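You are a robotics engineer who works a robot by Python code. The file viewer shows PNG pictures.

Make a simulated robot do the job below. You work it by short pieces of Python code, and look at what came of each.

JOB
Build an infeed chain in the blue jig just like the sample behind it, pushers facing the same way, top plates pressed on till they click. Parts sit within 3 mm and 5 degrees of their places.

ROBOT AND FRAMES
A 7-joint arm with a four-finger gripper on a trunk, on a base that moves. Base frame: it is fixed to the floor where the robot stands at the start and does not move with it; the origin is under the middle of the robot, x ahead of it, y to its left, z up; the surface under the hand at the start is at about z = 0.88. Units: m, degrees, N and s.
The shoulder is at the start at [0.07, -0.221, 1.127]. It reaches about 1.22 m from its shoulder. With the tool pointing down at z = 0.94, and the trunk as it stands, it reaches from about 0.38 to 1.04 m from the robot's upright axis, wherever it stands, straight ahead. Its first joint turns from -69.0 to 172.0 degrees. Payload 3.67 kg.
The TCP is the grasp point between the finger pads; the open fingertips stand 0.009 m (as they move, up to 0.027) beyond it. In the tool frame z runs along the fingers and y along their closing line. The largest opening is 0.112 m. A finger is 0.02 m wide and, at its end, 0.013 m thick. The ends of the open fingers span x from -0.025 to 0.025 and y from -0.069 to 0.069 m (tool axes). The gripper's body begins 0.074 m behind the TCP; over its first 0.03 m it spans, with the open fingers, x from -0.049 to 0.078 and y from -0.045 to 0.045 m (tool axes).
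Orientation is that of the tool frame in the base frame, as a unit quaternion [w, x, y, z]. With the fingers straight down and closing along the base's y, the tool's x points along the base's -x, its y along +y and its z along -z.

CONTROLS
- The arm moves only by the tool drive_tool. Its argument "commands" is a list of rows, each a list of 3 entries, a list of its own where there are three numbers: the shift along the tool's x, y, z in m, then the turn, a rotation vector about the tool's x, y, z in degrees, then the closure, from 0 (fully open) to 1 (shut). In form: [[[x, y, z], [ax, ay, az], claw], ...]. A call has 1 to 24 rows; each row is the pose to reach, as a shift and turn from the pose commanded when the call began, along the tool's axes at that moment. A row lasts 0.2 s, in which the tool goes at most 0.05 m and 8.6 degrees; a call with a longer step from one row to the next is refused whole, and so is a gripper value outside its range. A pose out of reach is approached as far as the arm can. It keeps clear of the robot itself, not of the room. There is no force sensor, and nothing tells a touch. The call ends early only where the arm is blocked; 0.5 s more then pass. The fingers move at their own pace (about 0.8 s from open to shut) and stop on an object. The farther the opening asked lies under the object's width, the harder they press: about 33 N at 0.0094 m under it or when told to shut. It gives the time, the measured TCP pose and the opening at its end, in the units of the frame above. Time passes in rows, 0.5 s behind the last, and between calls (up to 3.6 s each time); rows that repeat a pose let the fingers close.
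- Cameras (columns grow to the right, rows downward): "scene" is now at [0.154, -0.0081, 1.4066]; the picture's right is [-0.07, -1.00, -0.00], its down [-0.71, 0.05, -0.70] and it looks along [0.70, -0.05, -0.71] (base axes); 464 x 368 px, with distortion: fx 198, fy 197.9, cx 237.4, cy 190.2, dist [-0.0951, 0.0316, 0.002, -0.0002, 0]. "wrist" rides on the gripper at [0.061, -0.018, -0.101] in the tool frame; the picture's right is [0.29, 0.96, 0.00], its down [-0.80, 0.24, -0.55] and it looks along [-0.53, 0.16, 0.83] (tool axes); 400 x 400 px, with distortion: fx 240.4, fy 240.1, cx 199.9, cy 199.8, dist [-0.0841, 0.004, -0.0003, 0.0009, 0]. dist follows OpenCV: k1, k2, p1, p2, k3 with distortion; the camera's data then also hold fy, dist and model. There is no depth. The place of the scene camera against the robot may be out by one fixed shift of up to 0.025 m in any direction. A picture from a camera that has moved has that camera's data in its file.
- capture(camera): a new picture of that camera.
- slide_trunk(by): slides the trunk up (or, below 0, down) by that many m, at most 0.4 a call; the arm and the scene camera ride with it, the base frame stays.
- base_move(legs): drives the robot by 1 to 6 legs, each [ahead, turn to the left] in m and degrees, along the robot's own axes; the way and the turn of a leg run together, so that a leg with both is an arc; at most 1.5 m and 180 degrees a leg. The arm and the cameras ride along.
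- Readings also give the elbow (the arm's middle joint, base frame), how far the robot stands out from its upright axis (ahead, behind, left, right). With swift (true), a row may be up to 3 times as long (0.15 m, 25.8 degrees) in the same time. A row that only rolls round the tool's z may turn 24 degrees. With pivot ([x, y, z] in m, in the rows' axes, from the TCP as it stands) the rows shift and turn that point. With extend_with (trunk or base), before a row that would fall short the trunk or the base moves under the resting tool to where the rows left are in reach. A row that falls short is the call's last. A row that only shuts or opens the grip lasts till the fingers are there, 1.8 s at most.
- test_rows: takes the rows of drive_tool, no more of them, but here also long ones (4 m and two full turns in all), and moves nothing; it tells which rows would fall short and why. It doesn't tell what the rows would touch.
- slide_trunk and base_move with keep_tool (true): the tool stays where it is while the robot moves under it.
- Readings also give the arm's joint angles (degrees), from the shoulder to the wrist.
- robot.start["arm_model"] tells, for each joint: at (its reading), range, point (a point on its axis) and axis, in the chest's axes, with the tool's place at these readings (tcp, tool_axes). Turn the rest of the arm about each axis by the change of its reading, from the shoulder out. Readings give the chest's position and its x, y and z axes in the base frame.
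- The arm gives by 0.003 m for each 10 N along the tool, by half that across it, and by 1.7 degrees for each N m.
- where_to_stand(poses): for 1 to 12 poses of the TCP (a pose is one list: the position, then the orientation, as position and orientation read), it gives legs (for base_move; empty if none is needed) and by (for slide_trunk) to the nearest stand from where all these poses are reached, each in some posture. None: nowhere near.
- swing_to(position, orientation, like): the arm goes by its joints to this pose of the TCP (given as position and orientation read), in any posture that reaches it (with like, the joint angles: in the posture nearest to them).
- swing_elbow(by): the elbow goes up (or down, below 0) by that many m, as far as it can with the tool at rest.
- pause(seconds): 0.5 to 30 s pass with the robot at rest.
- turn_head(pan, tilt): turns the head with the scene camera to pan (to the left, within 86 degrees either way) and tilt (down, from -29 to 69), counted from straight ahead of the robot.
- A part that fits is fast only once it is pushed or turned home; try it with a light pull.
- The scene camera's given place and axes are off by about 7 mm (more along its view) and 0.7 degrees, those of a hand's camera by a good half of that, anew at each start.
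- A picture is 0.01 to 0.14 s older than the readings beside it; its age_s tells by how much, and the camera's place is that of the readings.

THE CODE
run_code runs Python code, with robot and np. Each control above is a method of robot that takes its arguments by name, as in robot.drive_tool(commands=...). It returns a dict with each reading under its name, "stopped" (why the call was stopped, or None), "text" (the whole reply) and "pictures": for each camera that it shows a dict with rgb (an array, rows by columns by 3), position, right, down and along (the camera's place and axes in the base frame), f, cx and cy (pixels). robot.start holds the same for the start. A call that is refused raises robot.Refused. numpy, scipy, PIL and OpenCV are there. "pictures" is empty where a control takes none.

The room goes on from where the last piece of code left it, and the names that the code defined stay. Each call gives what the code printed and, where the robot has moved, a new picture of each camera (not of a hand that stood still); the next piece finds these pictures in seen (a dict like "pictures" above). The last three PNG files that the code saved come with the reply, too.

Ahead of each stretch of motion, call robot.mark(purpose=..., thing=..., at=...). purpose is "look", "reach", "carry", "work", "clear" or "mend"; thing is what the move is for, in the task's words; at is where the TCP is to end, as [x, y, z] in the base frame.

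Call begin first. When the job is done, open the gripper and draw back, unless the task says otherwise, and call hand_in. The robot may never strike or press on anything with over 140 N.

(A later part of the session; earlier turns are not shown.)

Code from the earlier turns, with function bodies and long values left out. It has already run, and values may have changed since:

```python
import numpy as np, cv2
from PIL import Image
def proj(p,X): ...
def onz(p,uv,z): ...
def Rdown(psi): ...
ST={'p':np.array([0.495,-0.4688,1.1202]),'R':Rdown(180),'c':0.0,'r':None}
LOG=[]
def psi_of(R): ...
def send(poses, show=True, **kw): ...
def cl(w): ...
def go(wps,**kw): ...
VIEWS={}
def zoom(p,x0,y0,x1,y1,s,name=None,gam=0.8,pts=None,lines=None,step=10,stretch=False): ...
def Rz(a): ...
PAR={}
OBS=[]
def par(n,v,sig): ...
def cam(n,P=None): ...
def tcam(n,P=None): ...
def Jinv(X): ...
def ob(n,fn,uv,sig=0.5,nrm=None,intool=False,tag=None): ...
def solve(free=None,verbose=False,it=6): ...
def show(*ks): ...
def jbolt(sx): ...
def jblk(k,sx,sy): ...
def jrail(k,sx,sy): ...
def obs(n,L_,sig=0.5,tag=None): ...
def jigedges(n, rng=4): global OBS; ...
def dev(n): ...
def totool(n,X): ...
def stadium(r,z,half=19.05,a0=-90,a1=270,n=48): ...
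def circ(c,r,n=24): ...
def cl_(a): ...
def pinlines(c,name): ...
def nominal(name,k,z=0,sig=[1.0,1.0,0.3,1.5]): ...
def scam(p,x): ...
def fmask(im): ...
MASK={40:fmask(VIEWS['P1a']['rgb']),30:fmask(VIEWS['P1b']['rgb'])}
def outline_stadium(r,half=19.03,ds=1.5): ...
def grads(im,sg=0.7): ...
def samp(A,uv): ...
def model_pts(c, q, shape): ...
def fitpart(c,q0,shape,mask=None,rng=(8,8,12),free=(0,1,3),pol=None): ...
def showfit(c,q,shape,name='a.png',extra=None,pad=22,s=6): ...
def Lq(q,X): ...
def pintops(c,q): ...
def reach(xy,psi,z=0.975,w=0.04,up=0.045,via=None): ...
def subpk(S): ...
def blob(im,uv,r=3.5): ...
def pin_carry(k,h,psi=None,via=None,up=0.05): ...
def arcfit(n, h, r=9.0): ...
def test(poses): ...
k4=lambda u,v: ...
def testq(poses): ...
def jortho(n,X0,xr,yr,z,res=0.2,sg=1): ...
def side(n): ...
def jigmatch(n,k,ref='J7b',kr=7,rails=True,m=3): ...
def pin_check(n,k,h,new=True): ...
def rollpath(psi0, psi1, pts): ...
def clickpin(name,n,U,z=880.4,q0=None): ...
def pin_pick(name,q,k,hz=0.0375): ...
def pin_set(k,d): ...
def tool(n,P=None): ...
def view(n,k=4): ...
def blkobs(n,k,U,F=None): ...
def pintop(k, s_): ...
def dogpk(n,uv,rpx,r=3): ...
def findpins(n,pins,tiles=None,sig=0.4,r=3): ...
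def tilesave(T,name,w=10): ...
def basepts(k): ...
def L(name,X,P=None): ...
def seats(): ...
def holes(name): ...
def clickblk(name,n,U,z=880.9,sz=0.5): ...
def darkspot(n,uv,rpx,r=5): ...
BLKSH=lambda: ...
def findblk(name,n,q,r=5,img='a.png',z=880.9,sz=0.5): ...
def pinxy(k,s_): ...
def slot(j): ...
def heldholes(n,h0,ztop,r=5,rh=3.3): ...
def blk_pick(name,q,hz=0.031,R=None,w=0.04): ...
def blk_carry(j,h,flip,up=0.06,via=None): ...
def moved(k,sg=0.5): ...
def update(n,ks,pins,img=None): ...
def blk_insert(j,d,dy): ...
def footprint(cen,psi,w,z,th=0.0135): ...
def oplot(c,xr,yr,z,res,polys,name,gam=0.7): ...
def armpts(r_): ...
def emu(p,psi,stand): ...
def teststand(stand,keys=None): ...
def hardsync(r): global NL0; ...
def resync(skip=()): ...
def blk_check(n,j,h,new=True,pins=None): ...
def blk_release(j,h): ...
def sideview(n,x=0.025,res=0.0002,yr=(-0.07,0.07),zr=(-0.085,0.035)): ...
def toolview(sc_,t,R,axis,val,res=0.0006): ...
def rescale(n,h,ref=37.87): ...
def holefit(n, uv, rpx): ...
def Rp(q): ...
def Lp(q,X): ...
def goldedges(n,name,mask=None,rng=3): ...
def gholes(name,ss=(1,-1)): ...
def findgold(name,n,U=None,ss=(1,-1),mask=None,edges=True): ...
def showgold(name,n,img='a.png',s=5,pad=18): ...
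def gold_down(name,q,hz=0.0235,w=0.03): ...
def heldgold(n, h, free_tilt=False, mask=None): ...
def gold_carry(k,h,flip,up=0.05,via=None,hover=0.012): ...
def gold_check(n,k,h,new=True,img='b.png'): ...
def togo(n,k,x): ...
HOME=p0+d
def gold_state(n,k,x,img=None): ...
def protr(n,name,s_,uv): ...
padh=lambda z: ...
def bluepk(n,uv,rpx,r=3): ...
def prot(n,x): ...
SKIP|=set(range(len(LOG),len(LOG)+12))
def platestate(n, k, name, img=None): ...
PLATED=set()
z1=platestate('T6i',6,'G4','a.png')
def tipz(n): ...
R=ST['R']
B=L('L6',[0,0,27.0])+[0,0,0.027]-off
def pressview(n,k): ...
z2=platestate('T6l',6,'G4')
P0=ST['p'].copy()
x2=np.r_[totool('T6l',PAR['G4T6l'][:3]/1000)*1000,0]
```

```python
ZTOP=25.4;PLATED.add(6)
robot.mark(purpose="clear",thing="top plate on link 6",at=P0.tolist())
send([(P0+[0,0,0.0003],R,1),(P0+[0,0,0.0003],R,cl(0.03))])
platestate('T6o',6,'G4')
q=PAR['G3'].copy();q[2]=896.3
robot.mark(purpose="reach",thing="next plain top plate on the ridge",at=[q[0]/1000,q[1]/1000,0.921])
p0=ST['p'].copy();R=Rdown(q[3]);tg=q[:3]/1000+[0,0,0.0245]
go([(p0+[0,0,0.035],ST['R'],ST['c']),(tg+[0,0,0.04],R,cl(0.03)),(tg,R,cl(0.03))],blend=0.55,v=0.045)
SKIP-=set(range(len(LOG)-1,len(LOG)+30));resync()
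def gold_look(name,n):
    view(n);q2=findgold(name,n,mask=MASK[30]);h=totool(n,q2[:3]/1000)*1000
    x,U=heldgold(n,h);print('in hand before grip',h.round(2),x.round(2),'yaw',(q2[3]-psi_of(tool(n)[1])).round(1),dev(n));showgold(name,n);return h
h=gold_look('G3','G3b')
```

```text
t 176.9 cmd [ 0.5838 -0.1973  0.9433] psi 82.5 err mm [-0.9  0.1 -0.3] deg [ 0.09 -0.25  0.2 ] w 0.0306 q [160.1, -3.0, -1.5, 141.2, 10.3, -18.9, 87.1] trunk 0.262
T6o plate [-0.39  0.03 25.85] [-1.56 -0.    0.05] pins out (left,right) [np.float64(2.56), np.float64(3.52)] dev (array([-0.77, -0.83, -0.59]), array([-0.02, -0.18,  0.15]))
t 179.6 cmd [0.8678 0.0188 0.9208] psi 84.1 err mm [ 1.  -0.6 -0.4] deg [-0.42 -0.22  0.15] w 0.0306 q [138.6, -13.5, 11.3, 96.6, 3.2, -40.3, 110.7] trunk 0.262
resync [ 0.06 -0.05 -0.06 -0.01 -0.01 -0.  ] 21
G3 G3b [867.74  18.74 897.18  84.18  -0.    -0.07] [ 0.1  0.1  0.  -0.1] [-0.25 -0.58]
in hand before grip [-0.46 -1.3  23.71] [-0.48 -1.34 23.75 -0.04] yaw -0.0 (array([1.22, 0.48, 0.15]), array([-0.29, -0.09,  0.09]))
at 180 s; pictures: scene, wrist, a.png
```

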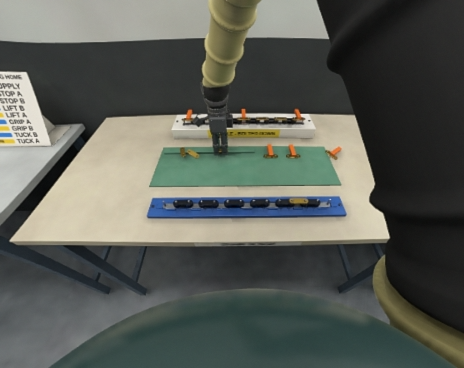

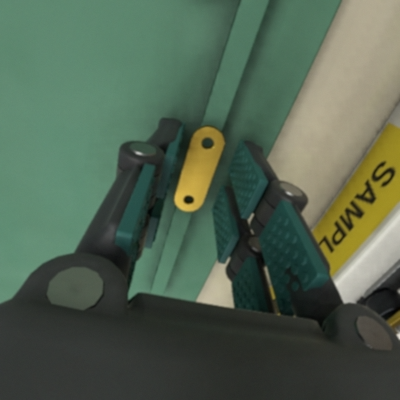

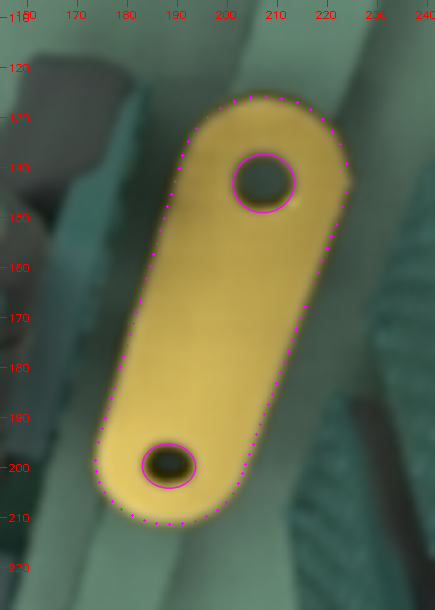

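```python
def gold_grip(name,h,want=24.3):
    R=ST['R'];p=ST['p']+R@np.array([0,h[1]*0.8,0])/1000+[0,0,(want-h[2])*0.8/1000]
    r=send([(p,R,cl(0.024)),(p,R,1)]);assert 0.014<r['grip_width']<0.021
    n=name+'g';view(n);x,U=heldgold(n,np.array([h[0],0,want]));print('held',x.round(2));return x
def gold_carry(k,x,flip,up=0.05,via=None,hover=0.011):
    q=PAR['L%d'%k];R=Rdown(q[3]+180*flip);tg=L('L%d'%k,[0,0,ZTOP])-R@np.array([x[0],x[1],x[2]])/1000
    robot.mark(purpose="carry",thing="top plate onto the pins of link %d"%k,at=tg.tolist())
    p0=ST['p'].copy()
    go([(p0+[0,0,up],ST['R'],1)]+(via or [])+[(tg+[0,0,0.04],R,1),(tg+[0,0,hover],R,1)],blend=0.5,v=0.045);resync()
    return gold_check('T%db'%k,k,x)
def refpin(n,k):
    sg=side(n);kk=k-sg
    if 1<=kk<=7:
        if kk in PLATED:
            c=cam(n);u,v=bluepk(n,proj(c,pintop(kk,-sg)(PAR)),3.5,4);ob(n,pintop(kk,-sg),u,0.4,tag='top')
        else: findpins(n,[(kk,-sg)],r=4)
def locate(n,k):
    view(n);jigedges(n);solve(['v'+n]);refpin(n,k);solve(['v'+n]);jigedges(n);solve(['v'+n])
def gold_check(n,k,x,new=True,img='b.png'):
    if new: locate(n,k)
    d,dy=togo(n,k,x);print('held now',heldgold(n,x)[0].round(2),'to go',(d*1000).round(2),'turn %.2f'%dy,'dev',dev(n))
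    cc=cam(n);pts_=[o['uv'][0] for o in OBS if o['v']==n and str(o['tag']).startswith('top')]
    zoom(VIEWS[n],165,50,265,230,5,img,gam=0.7,pts=pts_,lines=[proj(cc,L('L%d'%k,circ([s_*19.05,0,28.8],1.5))) for s_ in(1,-1)]+[(proj(tcam(n),(cl_(stadium(9.0,0))+x[:3])/1000),(0,255,255))])
    return d,dy
x=gold_grip('G3',h)
d,dy=gold_carry(5,x,0)
```

```text
t 180.4 cmd [0.8668 0.0188 0.9212] psi 84.1 err mm [-0.3 -1.1  0.9] deg [-0.24 -0.22 -0.09] w 0.018 q [138.8, -13.6, 11.4, 96.8, 3.3, -40.2, 110.7] trunk 0.262
held [-0.57 -0.21 24.73 -0.29]
t 183.3 cmd [ 0.5927 -0.1204  0.9541] psi 83.5 err mm [1.8 0.3 1.6] deg [-0.16  0.01  0.06] w 0.018 q [160.9, -3.9, 9.9, 138.7, 1.0, -21.8, 105.9] trunk 0.262
resync [ 0.04 -0.02  0.08 -0.01 -0.01 -0.  ] 23
held now [-0.26 -0.03 24.1   0.46] to go [ -0.97  -0.87 -11.01] turn -0.41 dev (array([ 0.94,  0.93, -0.07]), array([-0.1 ,  0.04,  0.12]))
at 183 s; pictures: scene, wrist, b.png
```

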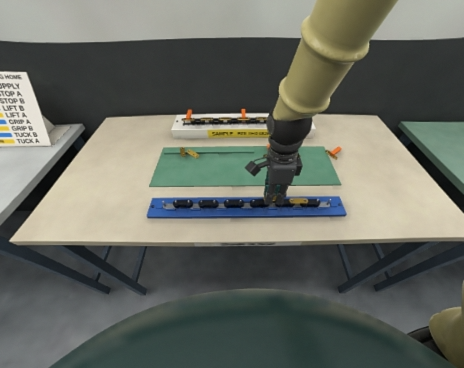

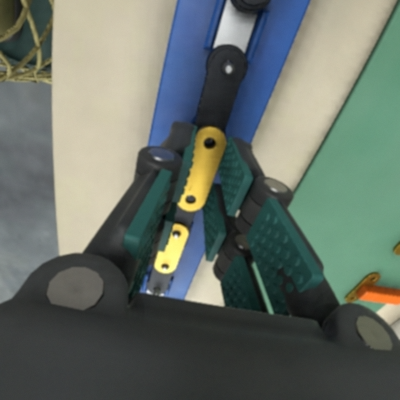

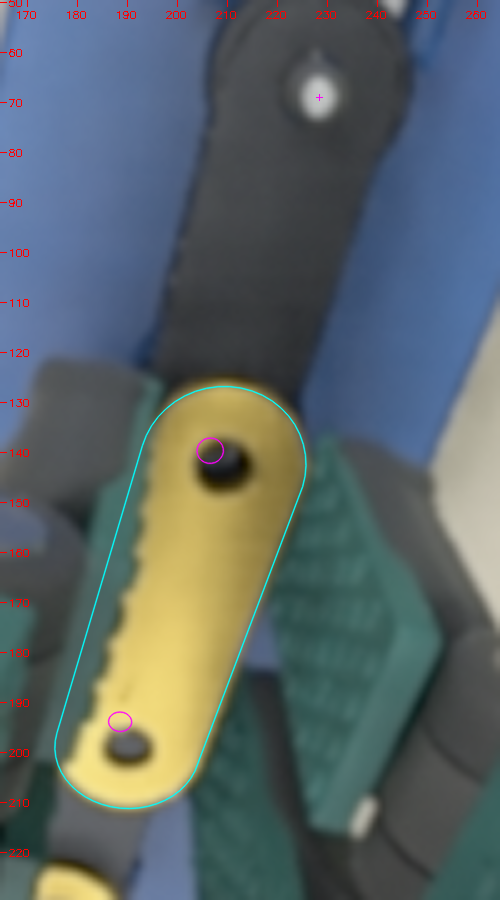

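```python
def gold_press(k,x,d,dy,depth=0.0075,pre='T'):
    global HOME
    assert np.abs(d[:2]).max()<0.003 and abs(dy)<2
    p0=ST['p'].copy();R=Rz(dy)@ST['R'];HOME=p0+d
    robot.mark(purpose="work",thing="press the top plate home on link %d"%k,at=HOME.tolist())
    SKIP.update(range(len(LOG),len(LOG)+3))
    r=send([(HOME+[0,0,z],R,1) for z in (-d[2]-0.0015,0.006,0.003,0.0)])
    n=pre+'%dc'%k;view(n);pr=prot(n,x);print('threaded',pr);Z=[zoom(VIEWS[n],170,115,235,225,5,gam=0.7)]
    if min(a[1] for a in pr)<-0.5 or r['position'][2]-HOME[2]>0.0045:
        Image.fromarray(np.hstack(Z)).save('a.png');raise RuntimeError('not threaded')
    send([(HOME-[0,0,z],R,1) for z in (depth*0.6,depth)])
    n=pre+'%dd'%k;view(n);p1=prot(n,x);print('pressed',p1);Z.append(zoom(VIEWS[n],170,115,235,225,5,gam=0.7))
    robot.mark(purpose="work",thing="light pull on the top plate of link %d"%k,at=(HOME+[0,0,0.003]).tolist())
    send([(HOME+[0,0,z],R,1) for z in (-0.001,0.003)])
    n=pre+'%de'%k;locate(n,k);p2=prot(n,x);t,Rt=tool(n);print('pulled',p2,'plate top %.2f'%Jinv(t+Rt@x[:3]/1000)[2]);Z.append(zoom(VIEWS[n],170,115,235,225,5,gam=0.7))
    Image.fromarray(np.hstack(Z)).save('a.png')
    return np.mean([a[1] for a in p2])
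x[3]=0;d,dy=togo('T5b',5,x)
out=gold_press(5,x,d,dy)
```

```text
t 184.4 cmd [ 0.5917 -0.1213  0.9432] psi 83.3 err mm [0.6 1.3 0.6] deg [-0.07  0.09 -0.31] w 0.018 q [159.6, -4.2, 9.7, 139.0, 1.4, -20.3, 106.0] trunk 0.262
threaded [([209.04, 144.94], 2.47), ([189.89, 202.52], 3.26)]
t 184.9 cmd [ 0.5917 -0.1213  0.9357] psi 83.3 err mm [0.9 1.4 7.7] deg [-0.08 -0.07 -0.31] w 0.018 q [159.4, -4.3, 9.6, 138.9, 1.4, -20.1, 105.9] trunk 0.262
pressed [([209.23, 145.14], 2.8), ([190.02, 202.66], 3.41)]
t 185.7 cmd [ 0.5917 -0.1213  0.9462] psi 83.3 err mm [ 0.2  1.2 -2.1] deg [ 0.09  0.08 -0.31] w 0.018 q [159.8, -4.2, 9.6, 139.1, 1.6, -20.3, 105.8] trunk 0.262
pulled [([209.17, 145.15], 2.8), ([189.99, 202.73], 3.48)] plate top 27.00
at 186 s; pictures: scene, wrist, a.png
```

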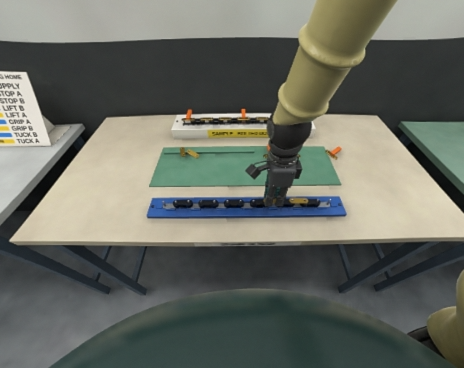

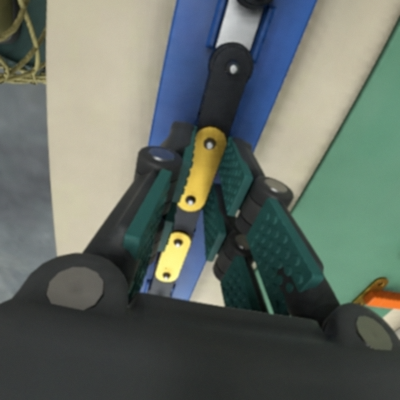

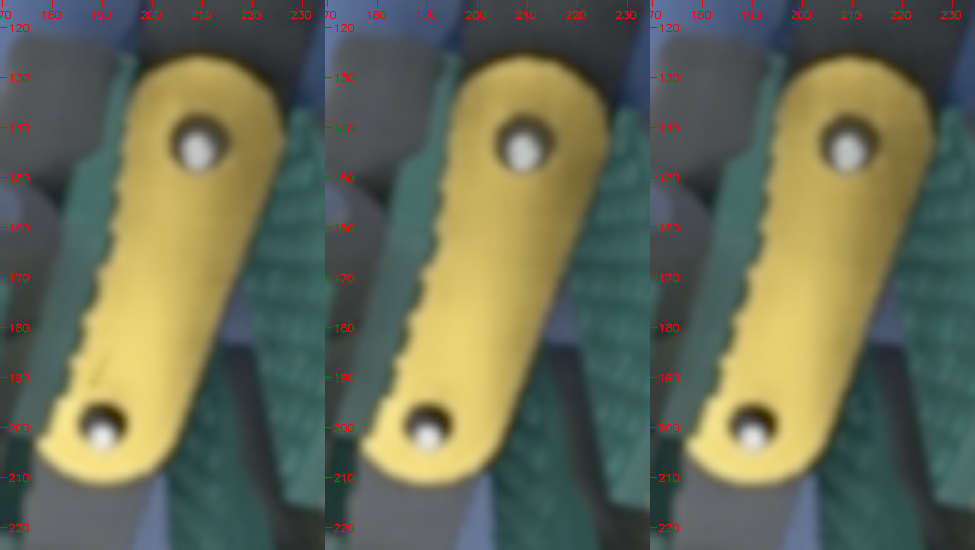

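```python
def gold_release(k,name):
    robot.mark(purpose="clear",thing="top plate on link %d"%k,at=HOME.tolist())
    SKIP.add(len(LOG));send([(HOME+[0,0,0.0003],ST['R'],1),(HOME+[0,0,0.0003],ST['R'],cl(0.03))]);PLATED.add(k)
    return platestate('T%dz'%k,k,name)
gold_release(5,'G3')
a=zoom(VIEWS['B3a'],0,150,115,235,8);b=zoom(VIEWS['P5a'],355,180,400,265,8)
Image.fromarray(np.hstack([a,b])).save('a.png')
par('G1',[878,163,897,186,0,0],[10,10,4,10,3,15]);par('G2',[865,124,894,230,0,10],[10,10,4,10,10,15])
findgold('G1','B3a',[(61.7,205.7),(22,185)],mask=MASK[40]);findgold('G1','P5a',[(384,236),(385,211)],mask=MASK[40])
findgold('G2','B3a',[(97.5,172),(54,180)],mask=MASK[40]);show('G1','G2')
```

```text
t 187.2 cmd [ 0.5917 -0.1213  0.9435] psi 83.3 err mm [ 0.6  0.4 -0.3] deg [ 0.09  0.08 -0.31] w 0.0305 q [159.6, -4.2, 9.5, 139.2, 1.6, -20.0, 105.7] trunk 0.262
T5z plate [-0.37  0.04 25.77] [-1.25  0.   -0.06] pins out (left,right) [np.float64(2.37), np.float64(3.46)] dev (array([-0.23,  0.15, -0.44]), array([-0.  ,  0.04, -0.24]))
G1 B3a [879.17 167.77 896.3  190.39   1.41  -1.23] [-0.1 -0.2  0.2 -0.1] [-0.25 -0.52]
G1 P5a [878.97 167.13 896.91 189.48   1.51  -0.02] [-0.1 -0.1 -0.  -0.2] [-0.26 -0.48]
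G2 B3a [863.92 124.99 896.56 226.41  15.17  15.09] [-0.1 -0.1  0.4 -0. ] [-0.26 -0.45]
G1 [878.97 167.13 896.91 189.48   1.51  -0.02] +- [0.14 0.43 0.43 0.32 1.06 0.32]
G2 [863.92 124.99 896.56 226.41  15.17  15.09] +- [0.17 2.11 2.86 1.58 1.97 3.17]
at 187 s; pictures: scene, wrist, a.png
```

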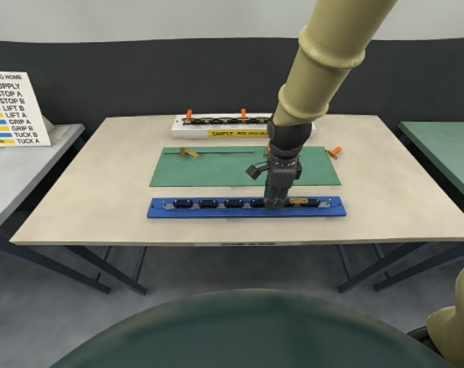

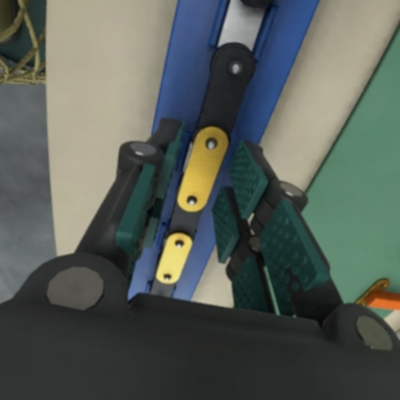

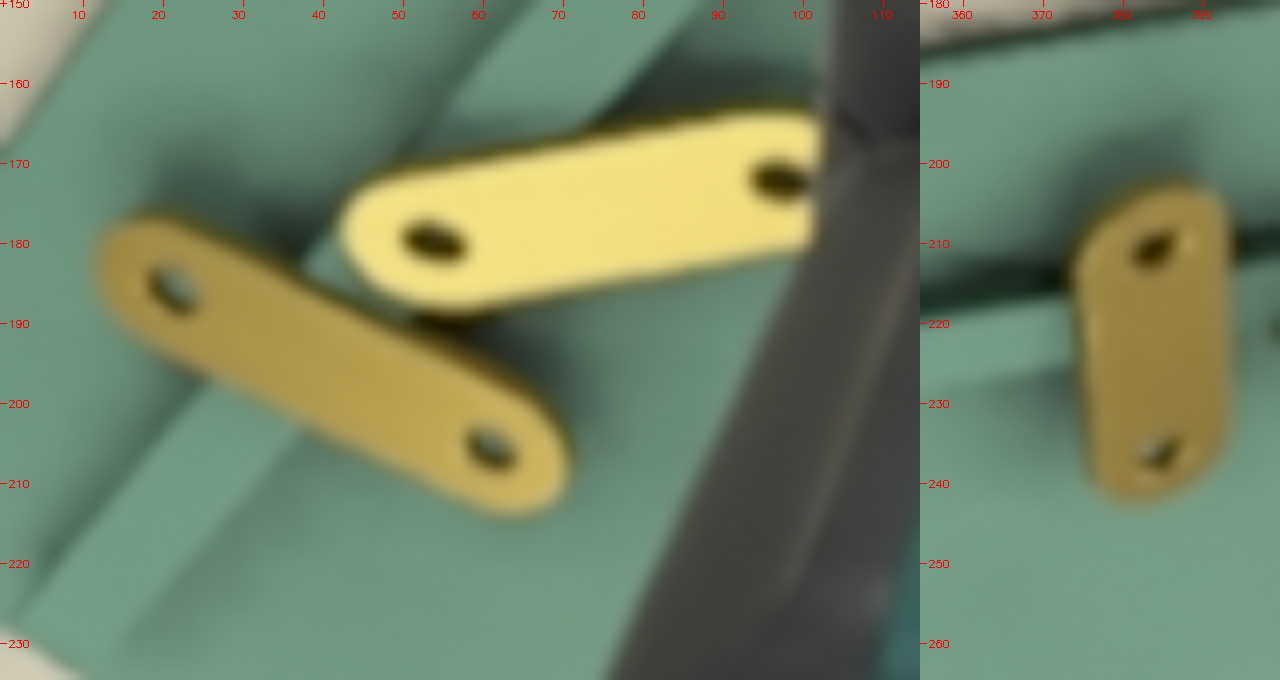

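```python
robot.mark(purpose="reach",thing="low end of the leaning top plate",at=[0.834,0.1035,0.915])
reach((0.834,0.1035),205,z=0.955,w=0.03,up=0.04);resync()
c=view('G2a')
findgold('G2','G2a',mask=MASK[30]);show('G2')
zoom(c,150,110,310,260,6,'a.png',lines=[proj(cam('G2a'),Lp(PAR[g],cl_(stadium(9,0)))) for g in('G1','G2')])
```

```text
t 191.5 cmd [0.834  0.1035 0.955 ] psi 205.0 err mm [ 0.8 -0.2  0. ] deg [-0.31 -0.19 -0.04] w 0.0305 q [132.2, 2.3, 38.7, 96.6, -39.1, -50.8, 29.0] trunk 0.262
resync [ 0.07 -0.02 -0.03 -0.01 -0.01 -0.01] 24
G2 G2a [864.35 124.79 897.63 229.4   15.52   9.43] [0.1 0.1 0.  0.2] [-0.26 -0.49]
G2 [864.35 124.79 897.63 229.4   15.52   9.43] +- [0.14 0.6  0.78 0.28 1.36 0.72]
at 191 s; pictures: scene, wrist, a.png
```

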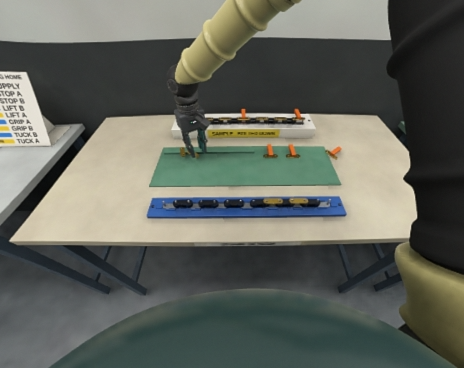

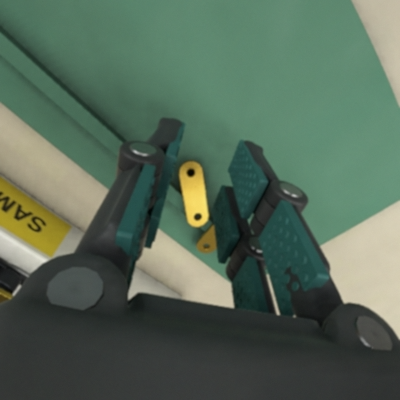

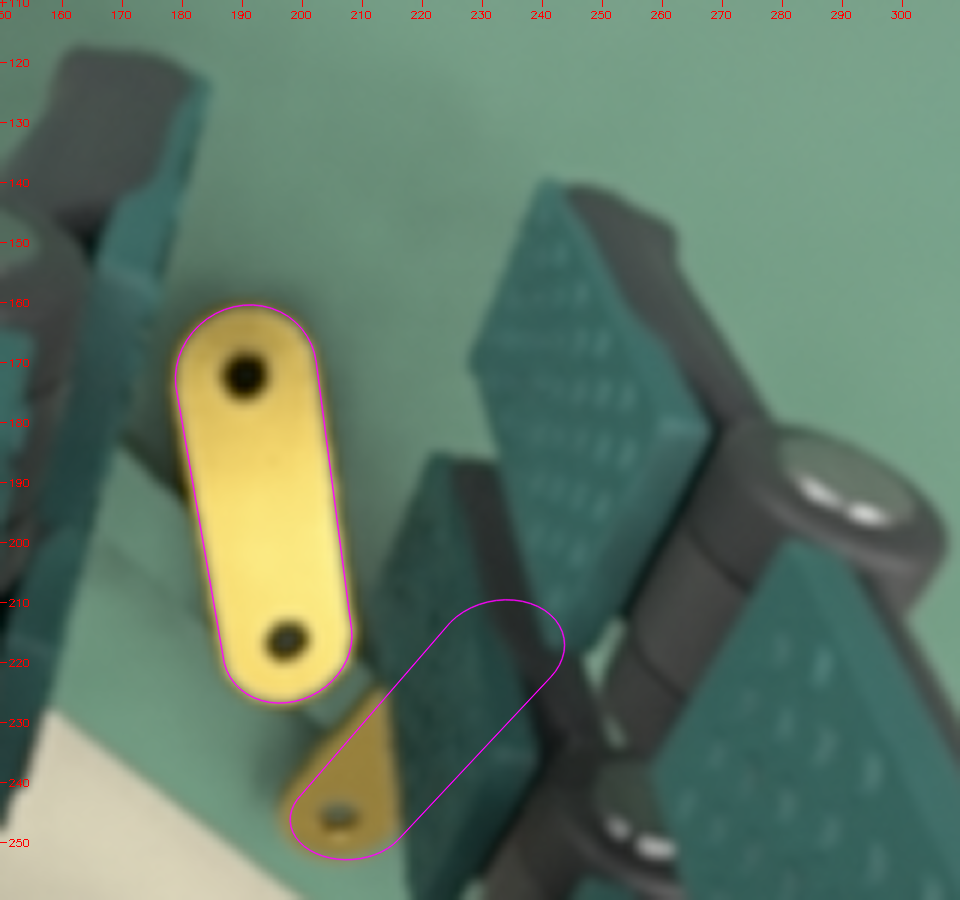

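```python
q=PAR['G2'];hole=Lp(q,[19.05,0,0]);print(hole,dev('G2a'))
R=Rdown(205);tg=hole-R@[-0.0218,-0.0008,0];tg[2]=0.9158;tg[:2]-=dev('G2a')[0][:2]/2000
go([(tg+[0,0,0.012],R,cl(0.028)),(tg,R,cl(0.028))],v=0.02,blend=0.4)
view('G2b');findgold('G2','G2b',ss=(1,),mask=MASK[30]);print(totool('G2b',Lp(PAR['G2'],[[19.05,0,0],[-19.05,0,0]]))*1000,dev('G2b'))
zoom(VIEWS['G2b'],150,150,270,295,6,'a.png',lines=[proj(cam('G2b'),Lp(PAR[g],cl_(stadium(9,0)))) for g in('G2',)])
```

```text
[0.85211883 0.11051944 0.89450647] (array([-0.02, -0.27,  0.61]), array([-0.26, -0.17, -0.01]))
t 192.5 cmd [0.832  0.1022 0.9158] psi 205.0 err mm [ 0.2 -0.1 -0.8] deg [-0.31 -0.19 -0.04] w 0.028 q [130.2, 1.0, 36.8, 97.2, -39.9, -47.3, 29.6] trunk 0.262
G2 G2b [864.35 124.84 897.5  229.28  15.65   9.47] [-1.1  1.7] [-0.26 -0.5 ]
[[-21.26698742  -0.29841303  22.47277109]
 [-55.52900506  15.11931239  16.14680158]] (array([ 0.6 , -0.19,  1.03]), array([-0.24, -0.15,  0.01]))
at 192 s; pictures: scene, wrist, a.png
```

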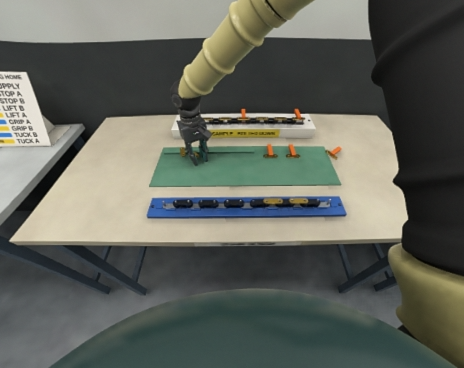

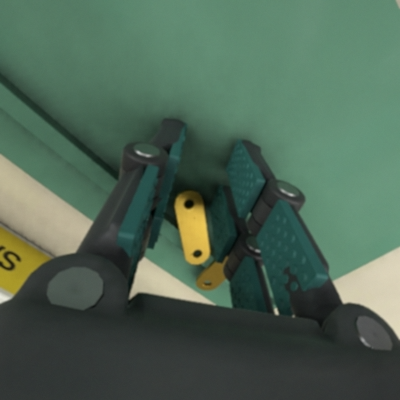

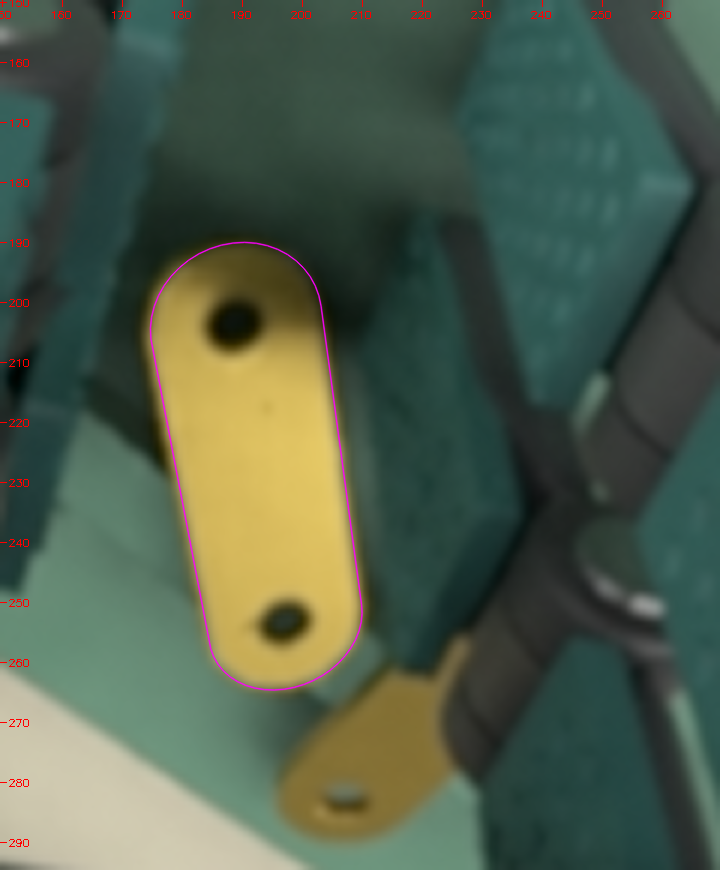

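```python
p0=ST['p'].copy();R=ST['R'];SKIP.update(range(len(LOG),len(LOG)+3))
r=send([(p0,R,cl(0.013))]);view('G2c');Z=[zoom(VIEWS['G2c'],150,150,270,295,4)]
assert r['grip_width']>0.0145
p1=p0+R@[0.045,0,0]
robot.mark(purpose="carry",thing="leaning top plate, off the ridge and clear of its neighbour",at=p1.tolist())
go([(p1+[0,0,0.0003],R,cl(0.013))],v=0.015)
view('G2d');Z.append(zoom(VIEWS['G2d'],150,150,270,295,4))
send([(ST['p'],R,cl(0.03))])
view('G2e');Z.append(zoom(VIEWS['G2e'],150,150,270,295,4));Image.fromarray(np.hstack(Z)).save('a.png')
```

```text
t 193.0 cmd [0.832  0.1022 0.9158] psi 205.0 err mm [-0.5 -0.4 -1.3] deg [-0.34 -0.07 -0.04] w 0.0185 q [130.2, 1.0, 36.8, 97.3, -39.9, -47.2, 29.7] trunk 0.262
t 194.1 cmd [0.7912 0.0831 0.9161] psi 205.0 err mm [ 0.4  1.2 -0.4] deg [-0.29 -0.3  -0.04] w 0.0185 q [133.4, 2.5, 36.1, 104.4, -41.3, -43.9, 32.4] trunk 0.262
t 194.8 cmd [0.7912 0.0831 0.9161] psi 205.0 err mm [-0.4  1.2 -0.6] deg [-0.34 -0.07 -0.04] w 0.0297 q [133.3, 2.5, 36.1, 104.4, -41.2, -43.9, 32.3] trunk 0.262
at 195 s; pictures: scene, wrist, a.png
```

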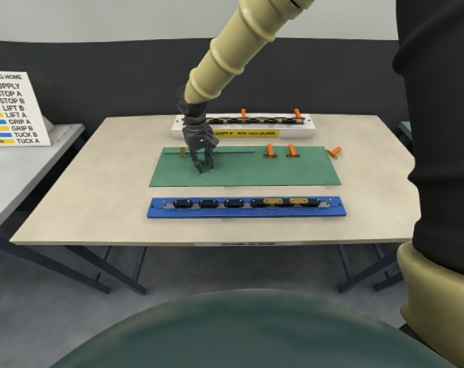

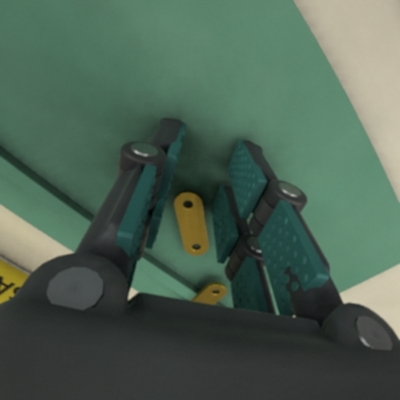

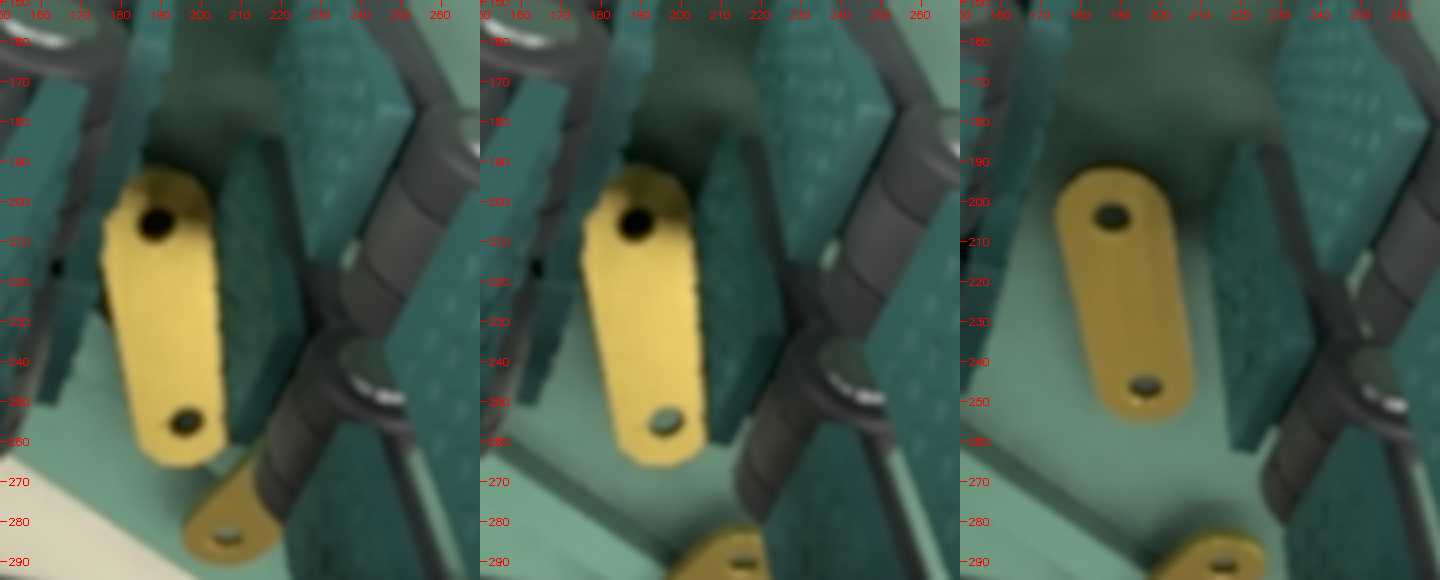

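```python
c=cam('G2e');A,B=onz(c,[(188,204),(196.5,246.3)],0.890)
par('G5',np.r_[(A+B)*500,np.degrees(np.arctan2(*(A-B)[[1,0]]))%360,0,0],[5,5,2,5,.3,.3])
q=findgold('G5','G2e',[(188,204),(196.5,246.3)],mask=MASK[30]);show('G5')
R=Rdown(q[3]);tg=np.r_[q[:2]/1000,0.9158];p0=ST['p'].copy()
print('ridge room',[round(float(Jinv(tg+R@[x_,-0.0275,0])[1]-Jinv([0.8735,0.125,0.89])[1]),1) for x_ in(-.025,.025)])
robot.mark(purpose="reach",thing="plain top plate lying on the mat",at=tg.tolist())
go([(p0+[0,0,0.012],ST['R'],cl(0.03)),(tg+[0,0,0.012],R,cl(0.03)),(tg,R,cl(0.03))],v=0.02,blend=0.4)
h=gold_look('G5','G5b')
```

```text
G5 G2e [826.32 108.34 888.96 229.45   0.    -0.11] [ 0.   0.1 -0.1 -0.1] [-0.26 -0.5 ]
G5 [826.32 108.34 888.96 229.45   0.    -0.11] +- [0.7  0.66 0.85 0.29 0.3  0.28]
ridge room [8.4, 36.8]
t 196.4 cmd [0.8263 0.1083 0.9158] psi 229.4 err mm [ 0.3 -0.4  0.1] deg [-0.06 -0.15  0.09] w 0.0297 q [127.6, 4.2, 41.5, 97.8, -47.1, -50.0, 10.7] trunk 0.262
G5 G5b [826.42 108.43 888.81 229.4    0.01  -0.14] [-0.1  0.  -0.1 -0. ] [-0.26 -0.5 ]
in hand before grip [-0.36  0.42 27.1 ] [-0.43  0.51 27.21  0.2 ] yaw -0.1 (array([ 0.07, -0.45,  0.11]), array([-0.03, -0.24,  0.05]))
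at 196 s; pictures: scene, wrist, a.png
```

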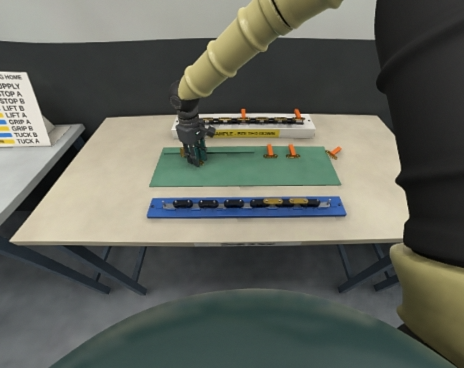

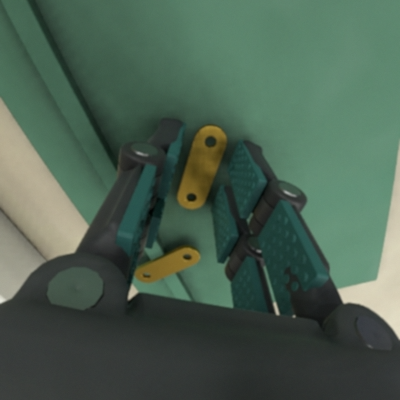

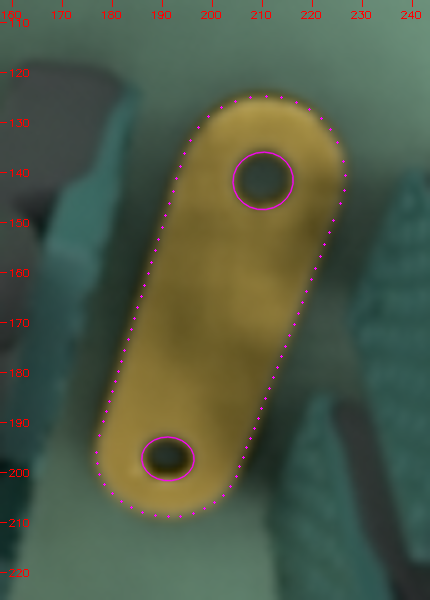

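```python
SKIP.add(len(LOG))
x=gold_grip('G5',h,want=23.9);print(dev('G5g'))
zoom(VIEWS['G5g'],170,115,235,225,6,'a.png',gam=0.7,lines=[(proj(tcam('G5g'),(cl_(stadium(9.0,0))+x[:3])/1000),(0,255,255))])
```

```text
t 197.1 cmd [0.8261 0.1086 0.9132] psi 229.4 err mm [1.  0.5 1.5] deg [-0.1   0.21 -0.01] w 0.0 q [127.4, 4.2, 41.6, 97.6, -46.8, -50.2, 10.5] trunk 0.262
Traceback (most recent call last):
  File "code90", line 3, in <module>
    x=gold_grip('G5',h,want=23.9);print(dev('G5g'))
  File "code83", line 4, in gold_grip
    r=send([(p,R,cl(0.024)),(p,R,1)]);assert 0.014<r['grip_width']<0.021
                                             ^^^^^^^^^^^^^^^^^^^^^^^^^^^
AssertionError
at 197 s; pictures: scene, wrist
```

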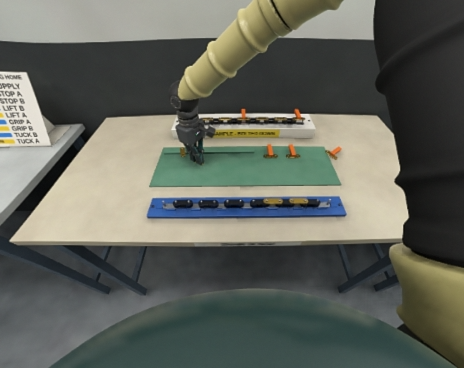

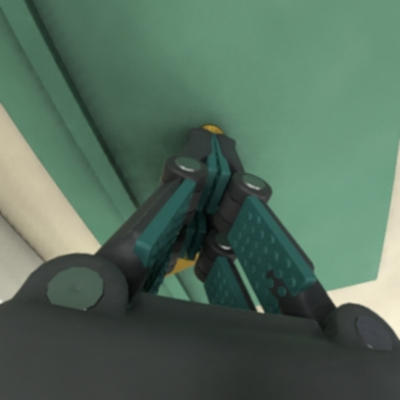

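```python
robot.mark(purpose="mend",thing="plain top plate lying on the mat",at=ST['p'].tolist())
p0=ST['p'].copy();R=ST['R'];SKIP.update(range(len(LOG),len(LOG)+3))
send([(p0+[0,0,0.004],R,1),(p0+[0,0,0.004],R,1),(p0+[0,0,0.004],R,cl(0.028)),(p0+[0,0,-0.001],R,cl(0.028))])
OBS[:]=[o for o in OBS if not str(o['tag']).startswith('G5')];par('G5',PAR['G5'],[2,2,0.7,3,.3,.3])
h=gold_look('G5','G5c')
```

```text
t 198.5 cmd [0.8261 0.1086 0.9122] psi 229.4 err mm [0.  1.  1.3] deg [-0.15  0.06 -0.01] w 0.0282 q [127.3, 4.0, 41.4, 97.6, -46.8, -50.0, 10.5] trunk 0.262
G5 G5c [826.35 108.3  888.29 227.96   0.01  -0.25] [-0.1 -0.  -0.1  0. ] [-0.26 -0.5 ]
in hand before grip [ 0.29 -1.16 25.13] [ 0.14 -1.07 25.4   1.61] yaw -1.5 (array([-0.43,  0.73,  1.18]), array([-0.03, -0.04,  0.05]))
at 199 s; pictures: scene, wrist, a.png
```

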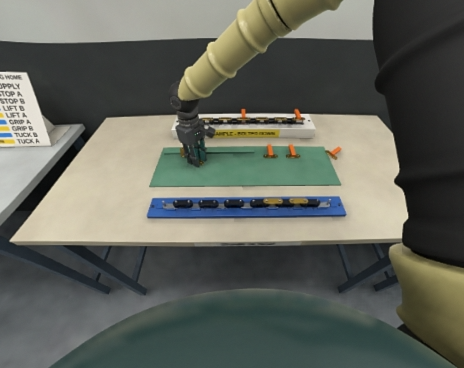

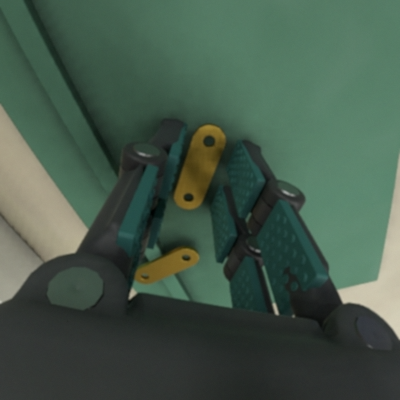

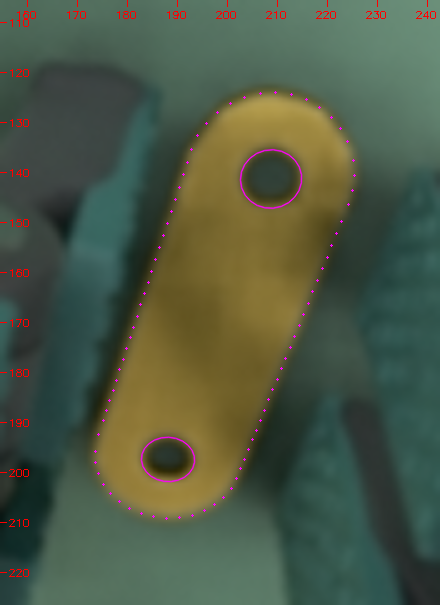

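```python
p0=ST['p']+[0,0,-0.0007]+R@[0,-0.0007,0];SKIP.update(range(len(LOG),len(LOG)+1))
r=send([(p0,R,cl(0.024)),(p0,R,cl(0.021)),(p0,R,cl(0.017)),(p0,R,cl(0.013)),(p0,R,1)])
view('G5h');x,U=heldgold('G5h',np.array([h[0],0,25.0]));print(x)
zoom(VIEWS['G5h'],170,115,235,225,6,'a.png',gam=0.7,lines=[(proj(tcam('G5h'),(cl_(stadium(9.0,0))+x[:3])/1000),(0,255,255))])
```

```text
t 200.5 cmd [0.8266 0.1081 0.9115] psi 229.4 err mm [0.6 0.5 1.5] deg [-0.15  0.06 -0.01] w 0.018 q [127.3, 4.1, 41.4, 97.6, -46.8, -50.0, 10.4] trunk 0.262
[-1.05914183  0.63609458 27.23276114 -0.60037936]
at 201 s; pictures: scene, wrist, a.png
```

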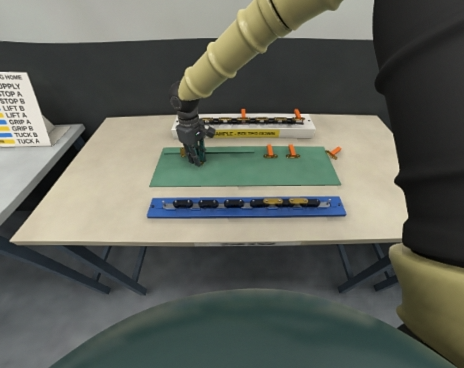

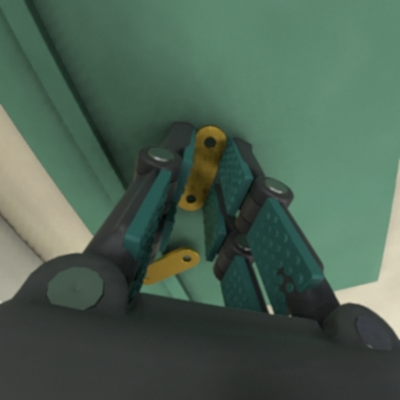

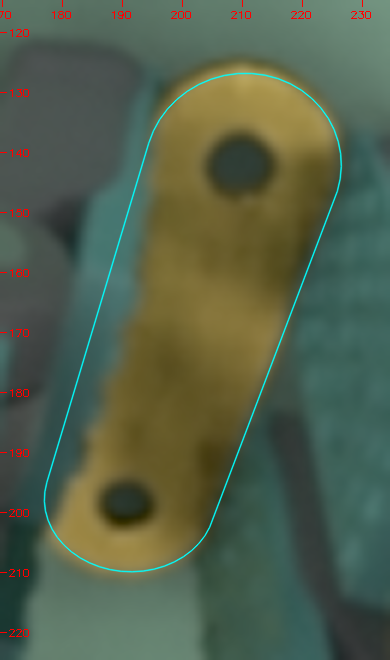

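```python
m=np.zeros((400,400),np.uint8);cv2.fillPoly(m,[np.array([[196,125],[197,150],[184,196],[176,203],[160,203],[180,120]])],1);MASK[18]=m>0
def heldgold2(n,x):
    t,R=tool(n);nm='H'+n;par(nm,np.r_[(t+R@x[:3]/1000)*1000,psi_of(R),0,0],[2,2,2,1,.3,.3])
    for _ in range(3): goldedges(n,nm,MASK[18],rng=2);solve([nm])
    q=PAR[nm];OBS[:]=[o for o in OBS if o['tag']!=nm+'e'];return np.r_[totool(n,q[:3]/1000)*1000,(psi_of(R)-q[3]+90)%180-90]
print(heldgold2('T5b',np.array([-0.57,-0.2,24.7,0])),heldgold2('T6b',np.array([-0.77,-0.2,22.2,0])))
x=np.array([-0.3,-0.15,24.9,0])
d,dy=gold_carry(3,x,1)
print(heldgold2('T3b',x),ST['r']['grip_width'],ST['r']['elbow'])
```

```text
[-0.73744208  0.05663671 25.26059194 -0.21218615] [-1.01270282 -0.00852217 22.88305007 -0.0708297 ]
t 203.2 cmd [0.6073 0.0308 0.9543] psi 264.6 err mm [ 1.1  0.  -0.8] deg [ 0.01  0.16 -0.06] w 0.018 q [139.8, 15.8, 45.7, 130.4, -58.8, -45.1, -2.9] trunk 0.262
resync [ 0.03 -0.02 -0.1  -0.02 -0.01 -0.  ] 26
held now [ 0.47 -0.14 23.65  0.05] to go [ -1.39  -0.93 -11.01] turn 0.12 dev (array([1.4 , 0.94, 0.11]), array([ 0.04,  0.1 , -0.11]))
[-0.33225554  0.0287976  25.30433157  0.05962188] 0.018 [0.5284, -0.313, 1.4996]
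at 203 s; pictures: scene, wrist, b.png
```

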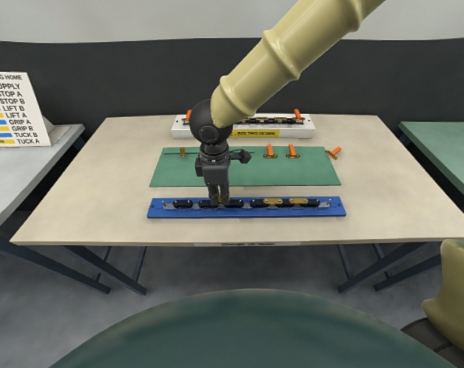

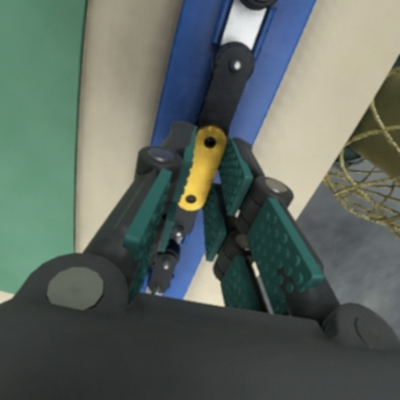

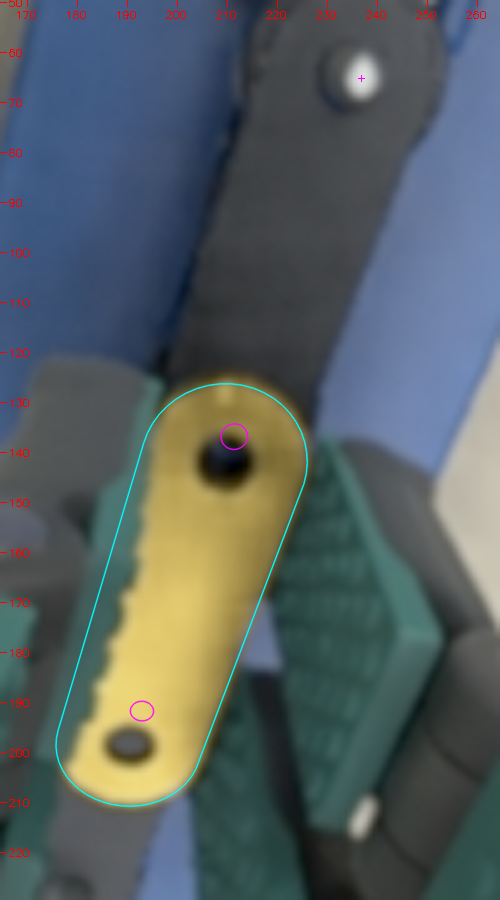

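```python
x=np.array([-0.13,-0.17,24.7,0]);d,dy=togo('T3b',3,x);print(d*1000,dy)
out=gold_press(3,x,d,dy)
```

```text
[ -1.39155743  -0.76117852 -11.21127653] 0.116756133415862
t 204.3 cmd [0.606 0.03  0.943] psi 264.7 err mm [1.5 1.8 1.3] deg [ 0.1   0.09 -0.34] w 0.018 q [139.4, 15.0, 44.8, 130.7, -59.8, -43.6, -2.0] trunk 0.262
threaded [([210.11, 143.77], 1.95), ([190.64, 201.85], 3.09)]
t 204.9 cmd [0.606  0.03   0.9355] psi 264.7 err mm [1.4 1.8 8.6] deg [ 0.18  0.   -0.26] w 0.018 q [139.5, 14.8, 44.6, 130.8, -60.1, -43.2, -1.8] trunk 0.262
pressed [([210.09, 143.93], 2.17), ([190.55, 201.8], 3.04)]
t 205.7 cmd [0.606 0.03  0.946] psi 264.7 err mm [ 1.3  1.3 -1.5] deg [ 0.09 -0.24 -0.01] w 0.018 q [139.7, 15.1, 44.9, 130.9, -60.1, -43.7, -1.9] trunk 0.262
pulled [([210.07, 143.97], 2.23), ([190.55, 201.88], 3.13)] plate top 26.99
at 206 s; pictures: scene, wrist, a.png
```

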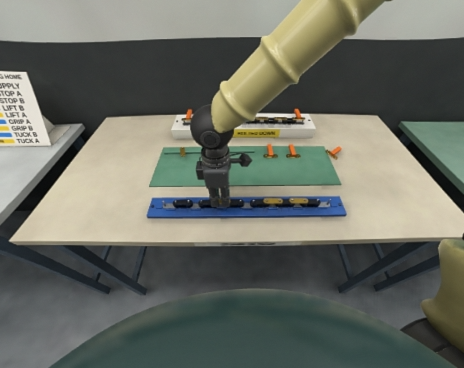

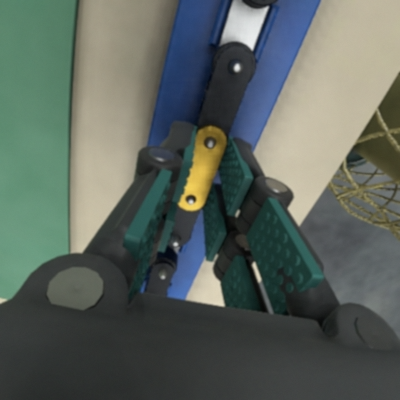

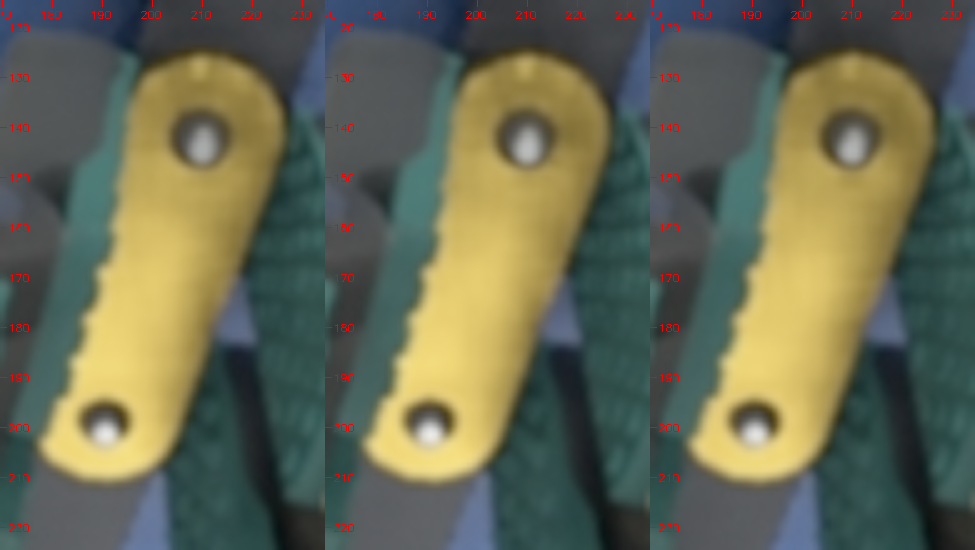

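```python
z1=gold_release(3,'G5')
findgold('G1','G5b',mask=MASK[30]);q=findgold('G1','G5c',mask=MASK[30])
robot.mark(purpose="reach",thing="plain top plate across the ridge",at=[q[0]/1000,q[1]/1000,0.921])
p0=ST['p'].copy();R=Rdown(q[3]);tg=q[:3]/1000+[0,0,0.0248]
go([(p0+[0,0,0.035],ST['R'],ST['c']),(tg+[0,0,0.04],R,cl(0.028)),(tg,R,cl(0.028))],blend=0.55,v=0.045)
h=gold_look('G1','G1b');Image.fromarray(z1).save('b.png')
```

```text
t 206.8 cmd [0.606  0.03   0.9433] psi 264.7 err mm [-0.7  0.9  0. ] deg [ 0.09 -0.24 -0.01] w 0.0303 q [139.6, 15.0, 44.8, 131.0, -60.3, -43.4, -1.8] trunk 0.262
T3z plate [ 0.35  0.47 26.35] [0.58 0.03 0.41] pins out (left,right) [np.float64(3.06), np.float64(2.34)] dev (array([0.23, 0.87, 0.25]), array([ 0.12, -0.32, -0.01]))
G1 G5b [878.98 167.14 896.9  189.4    1.1   -0.23] [-0.1 -0.1 -0.1 -0.2] [-0.26 -0.47]
G1 G5c [878.95 167.06 896.77 189.47   0.67  -0.16] [-0.1  0.2  0.1  0. ] [-0.25 -0.37]
t 209.7 cmd [0.879  0.1671 0.9216] psi 189.5 err mm [1.6 1.5 1.2] deg [-0.26  0.32 -0.18] w 0.0281 q [126.9, -5.9, 36.7, 84.6, -32.8, -52.3, 40.4] trunk 0.262
G1 G1b [878.96 167.05 896.79 189.42   0.64  -0.15] [-0.   0.2  0.2  0.3] [-0.25 -0.41]
in hand before grip [ 0.31 -0.82 25.45] [ 0.39 -0.9  25.36  0.14] yaw 0.1 (array([0.29, 0.95, 0.66]), array([-0.24,  0.25, -0.11]))
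at 210 s; pictures: scene, wrist, a.png, b.png
```

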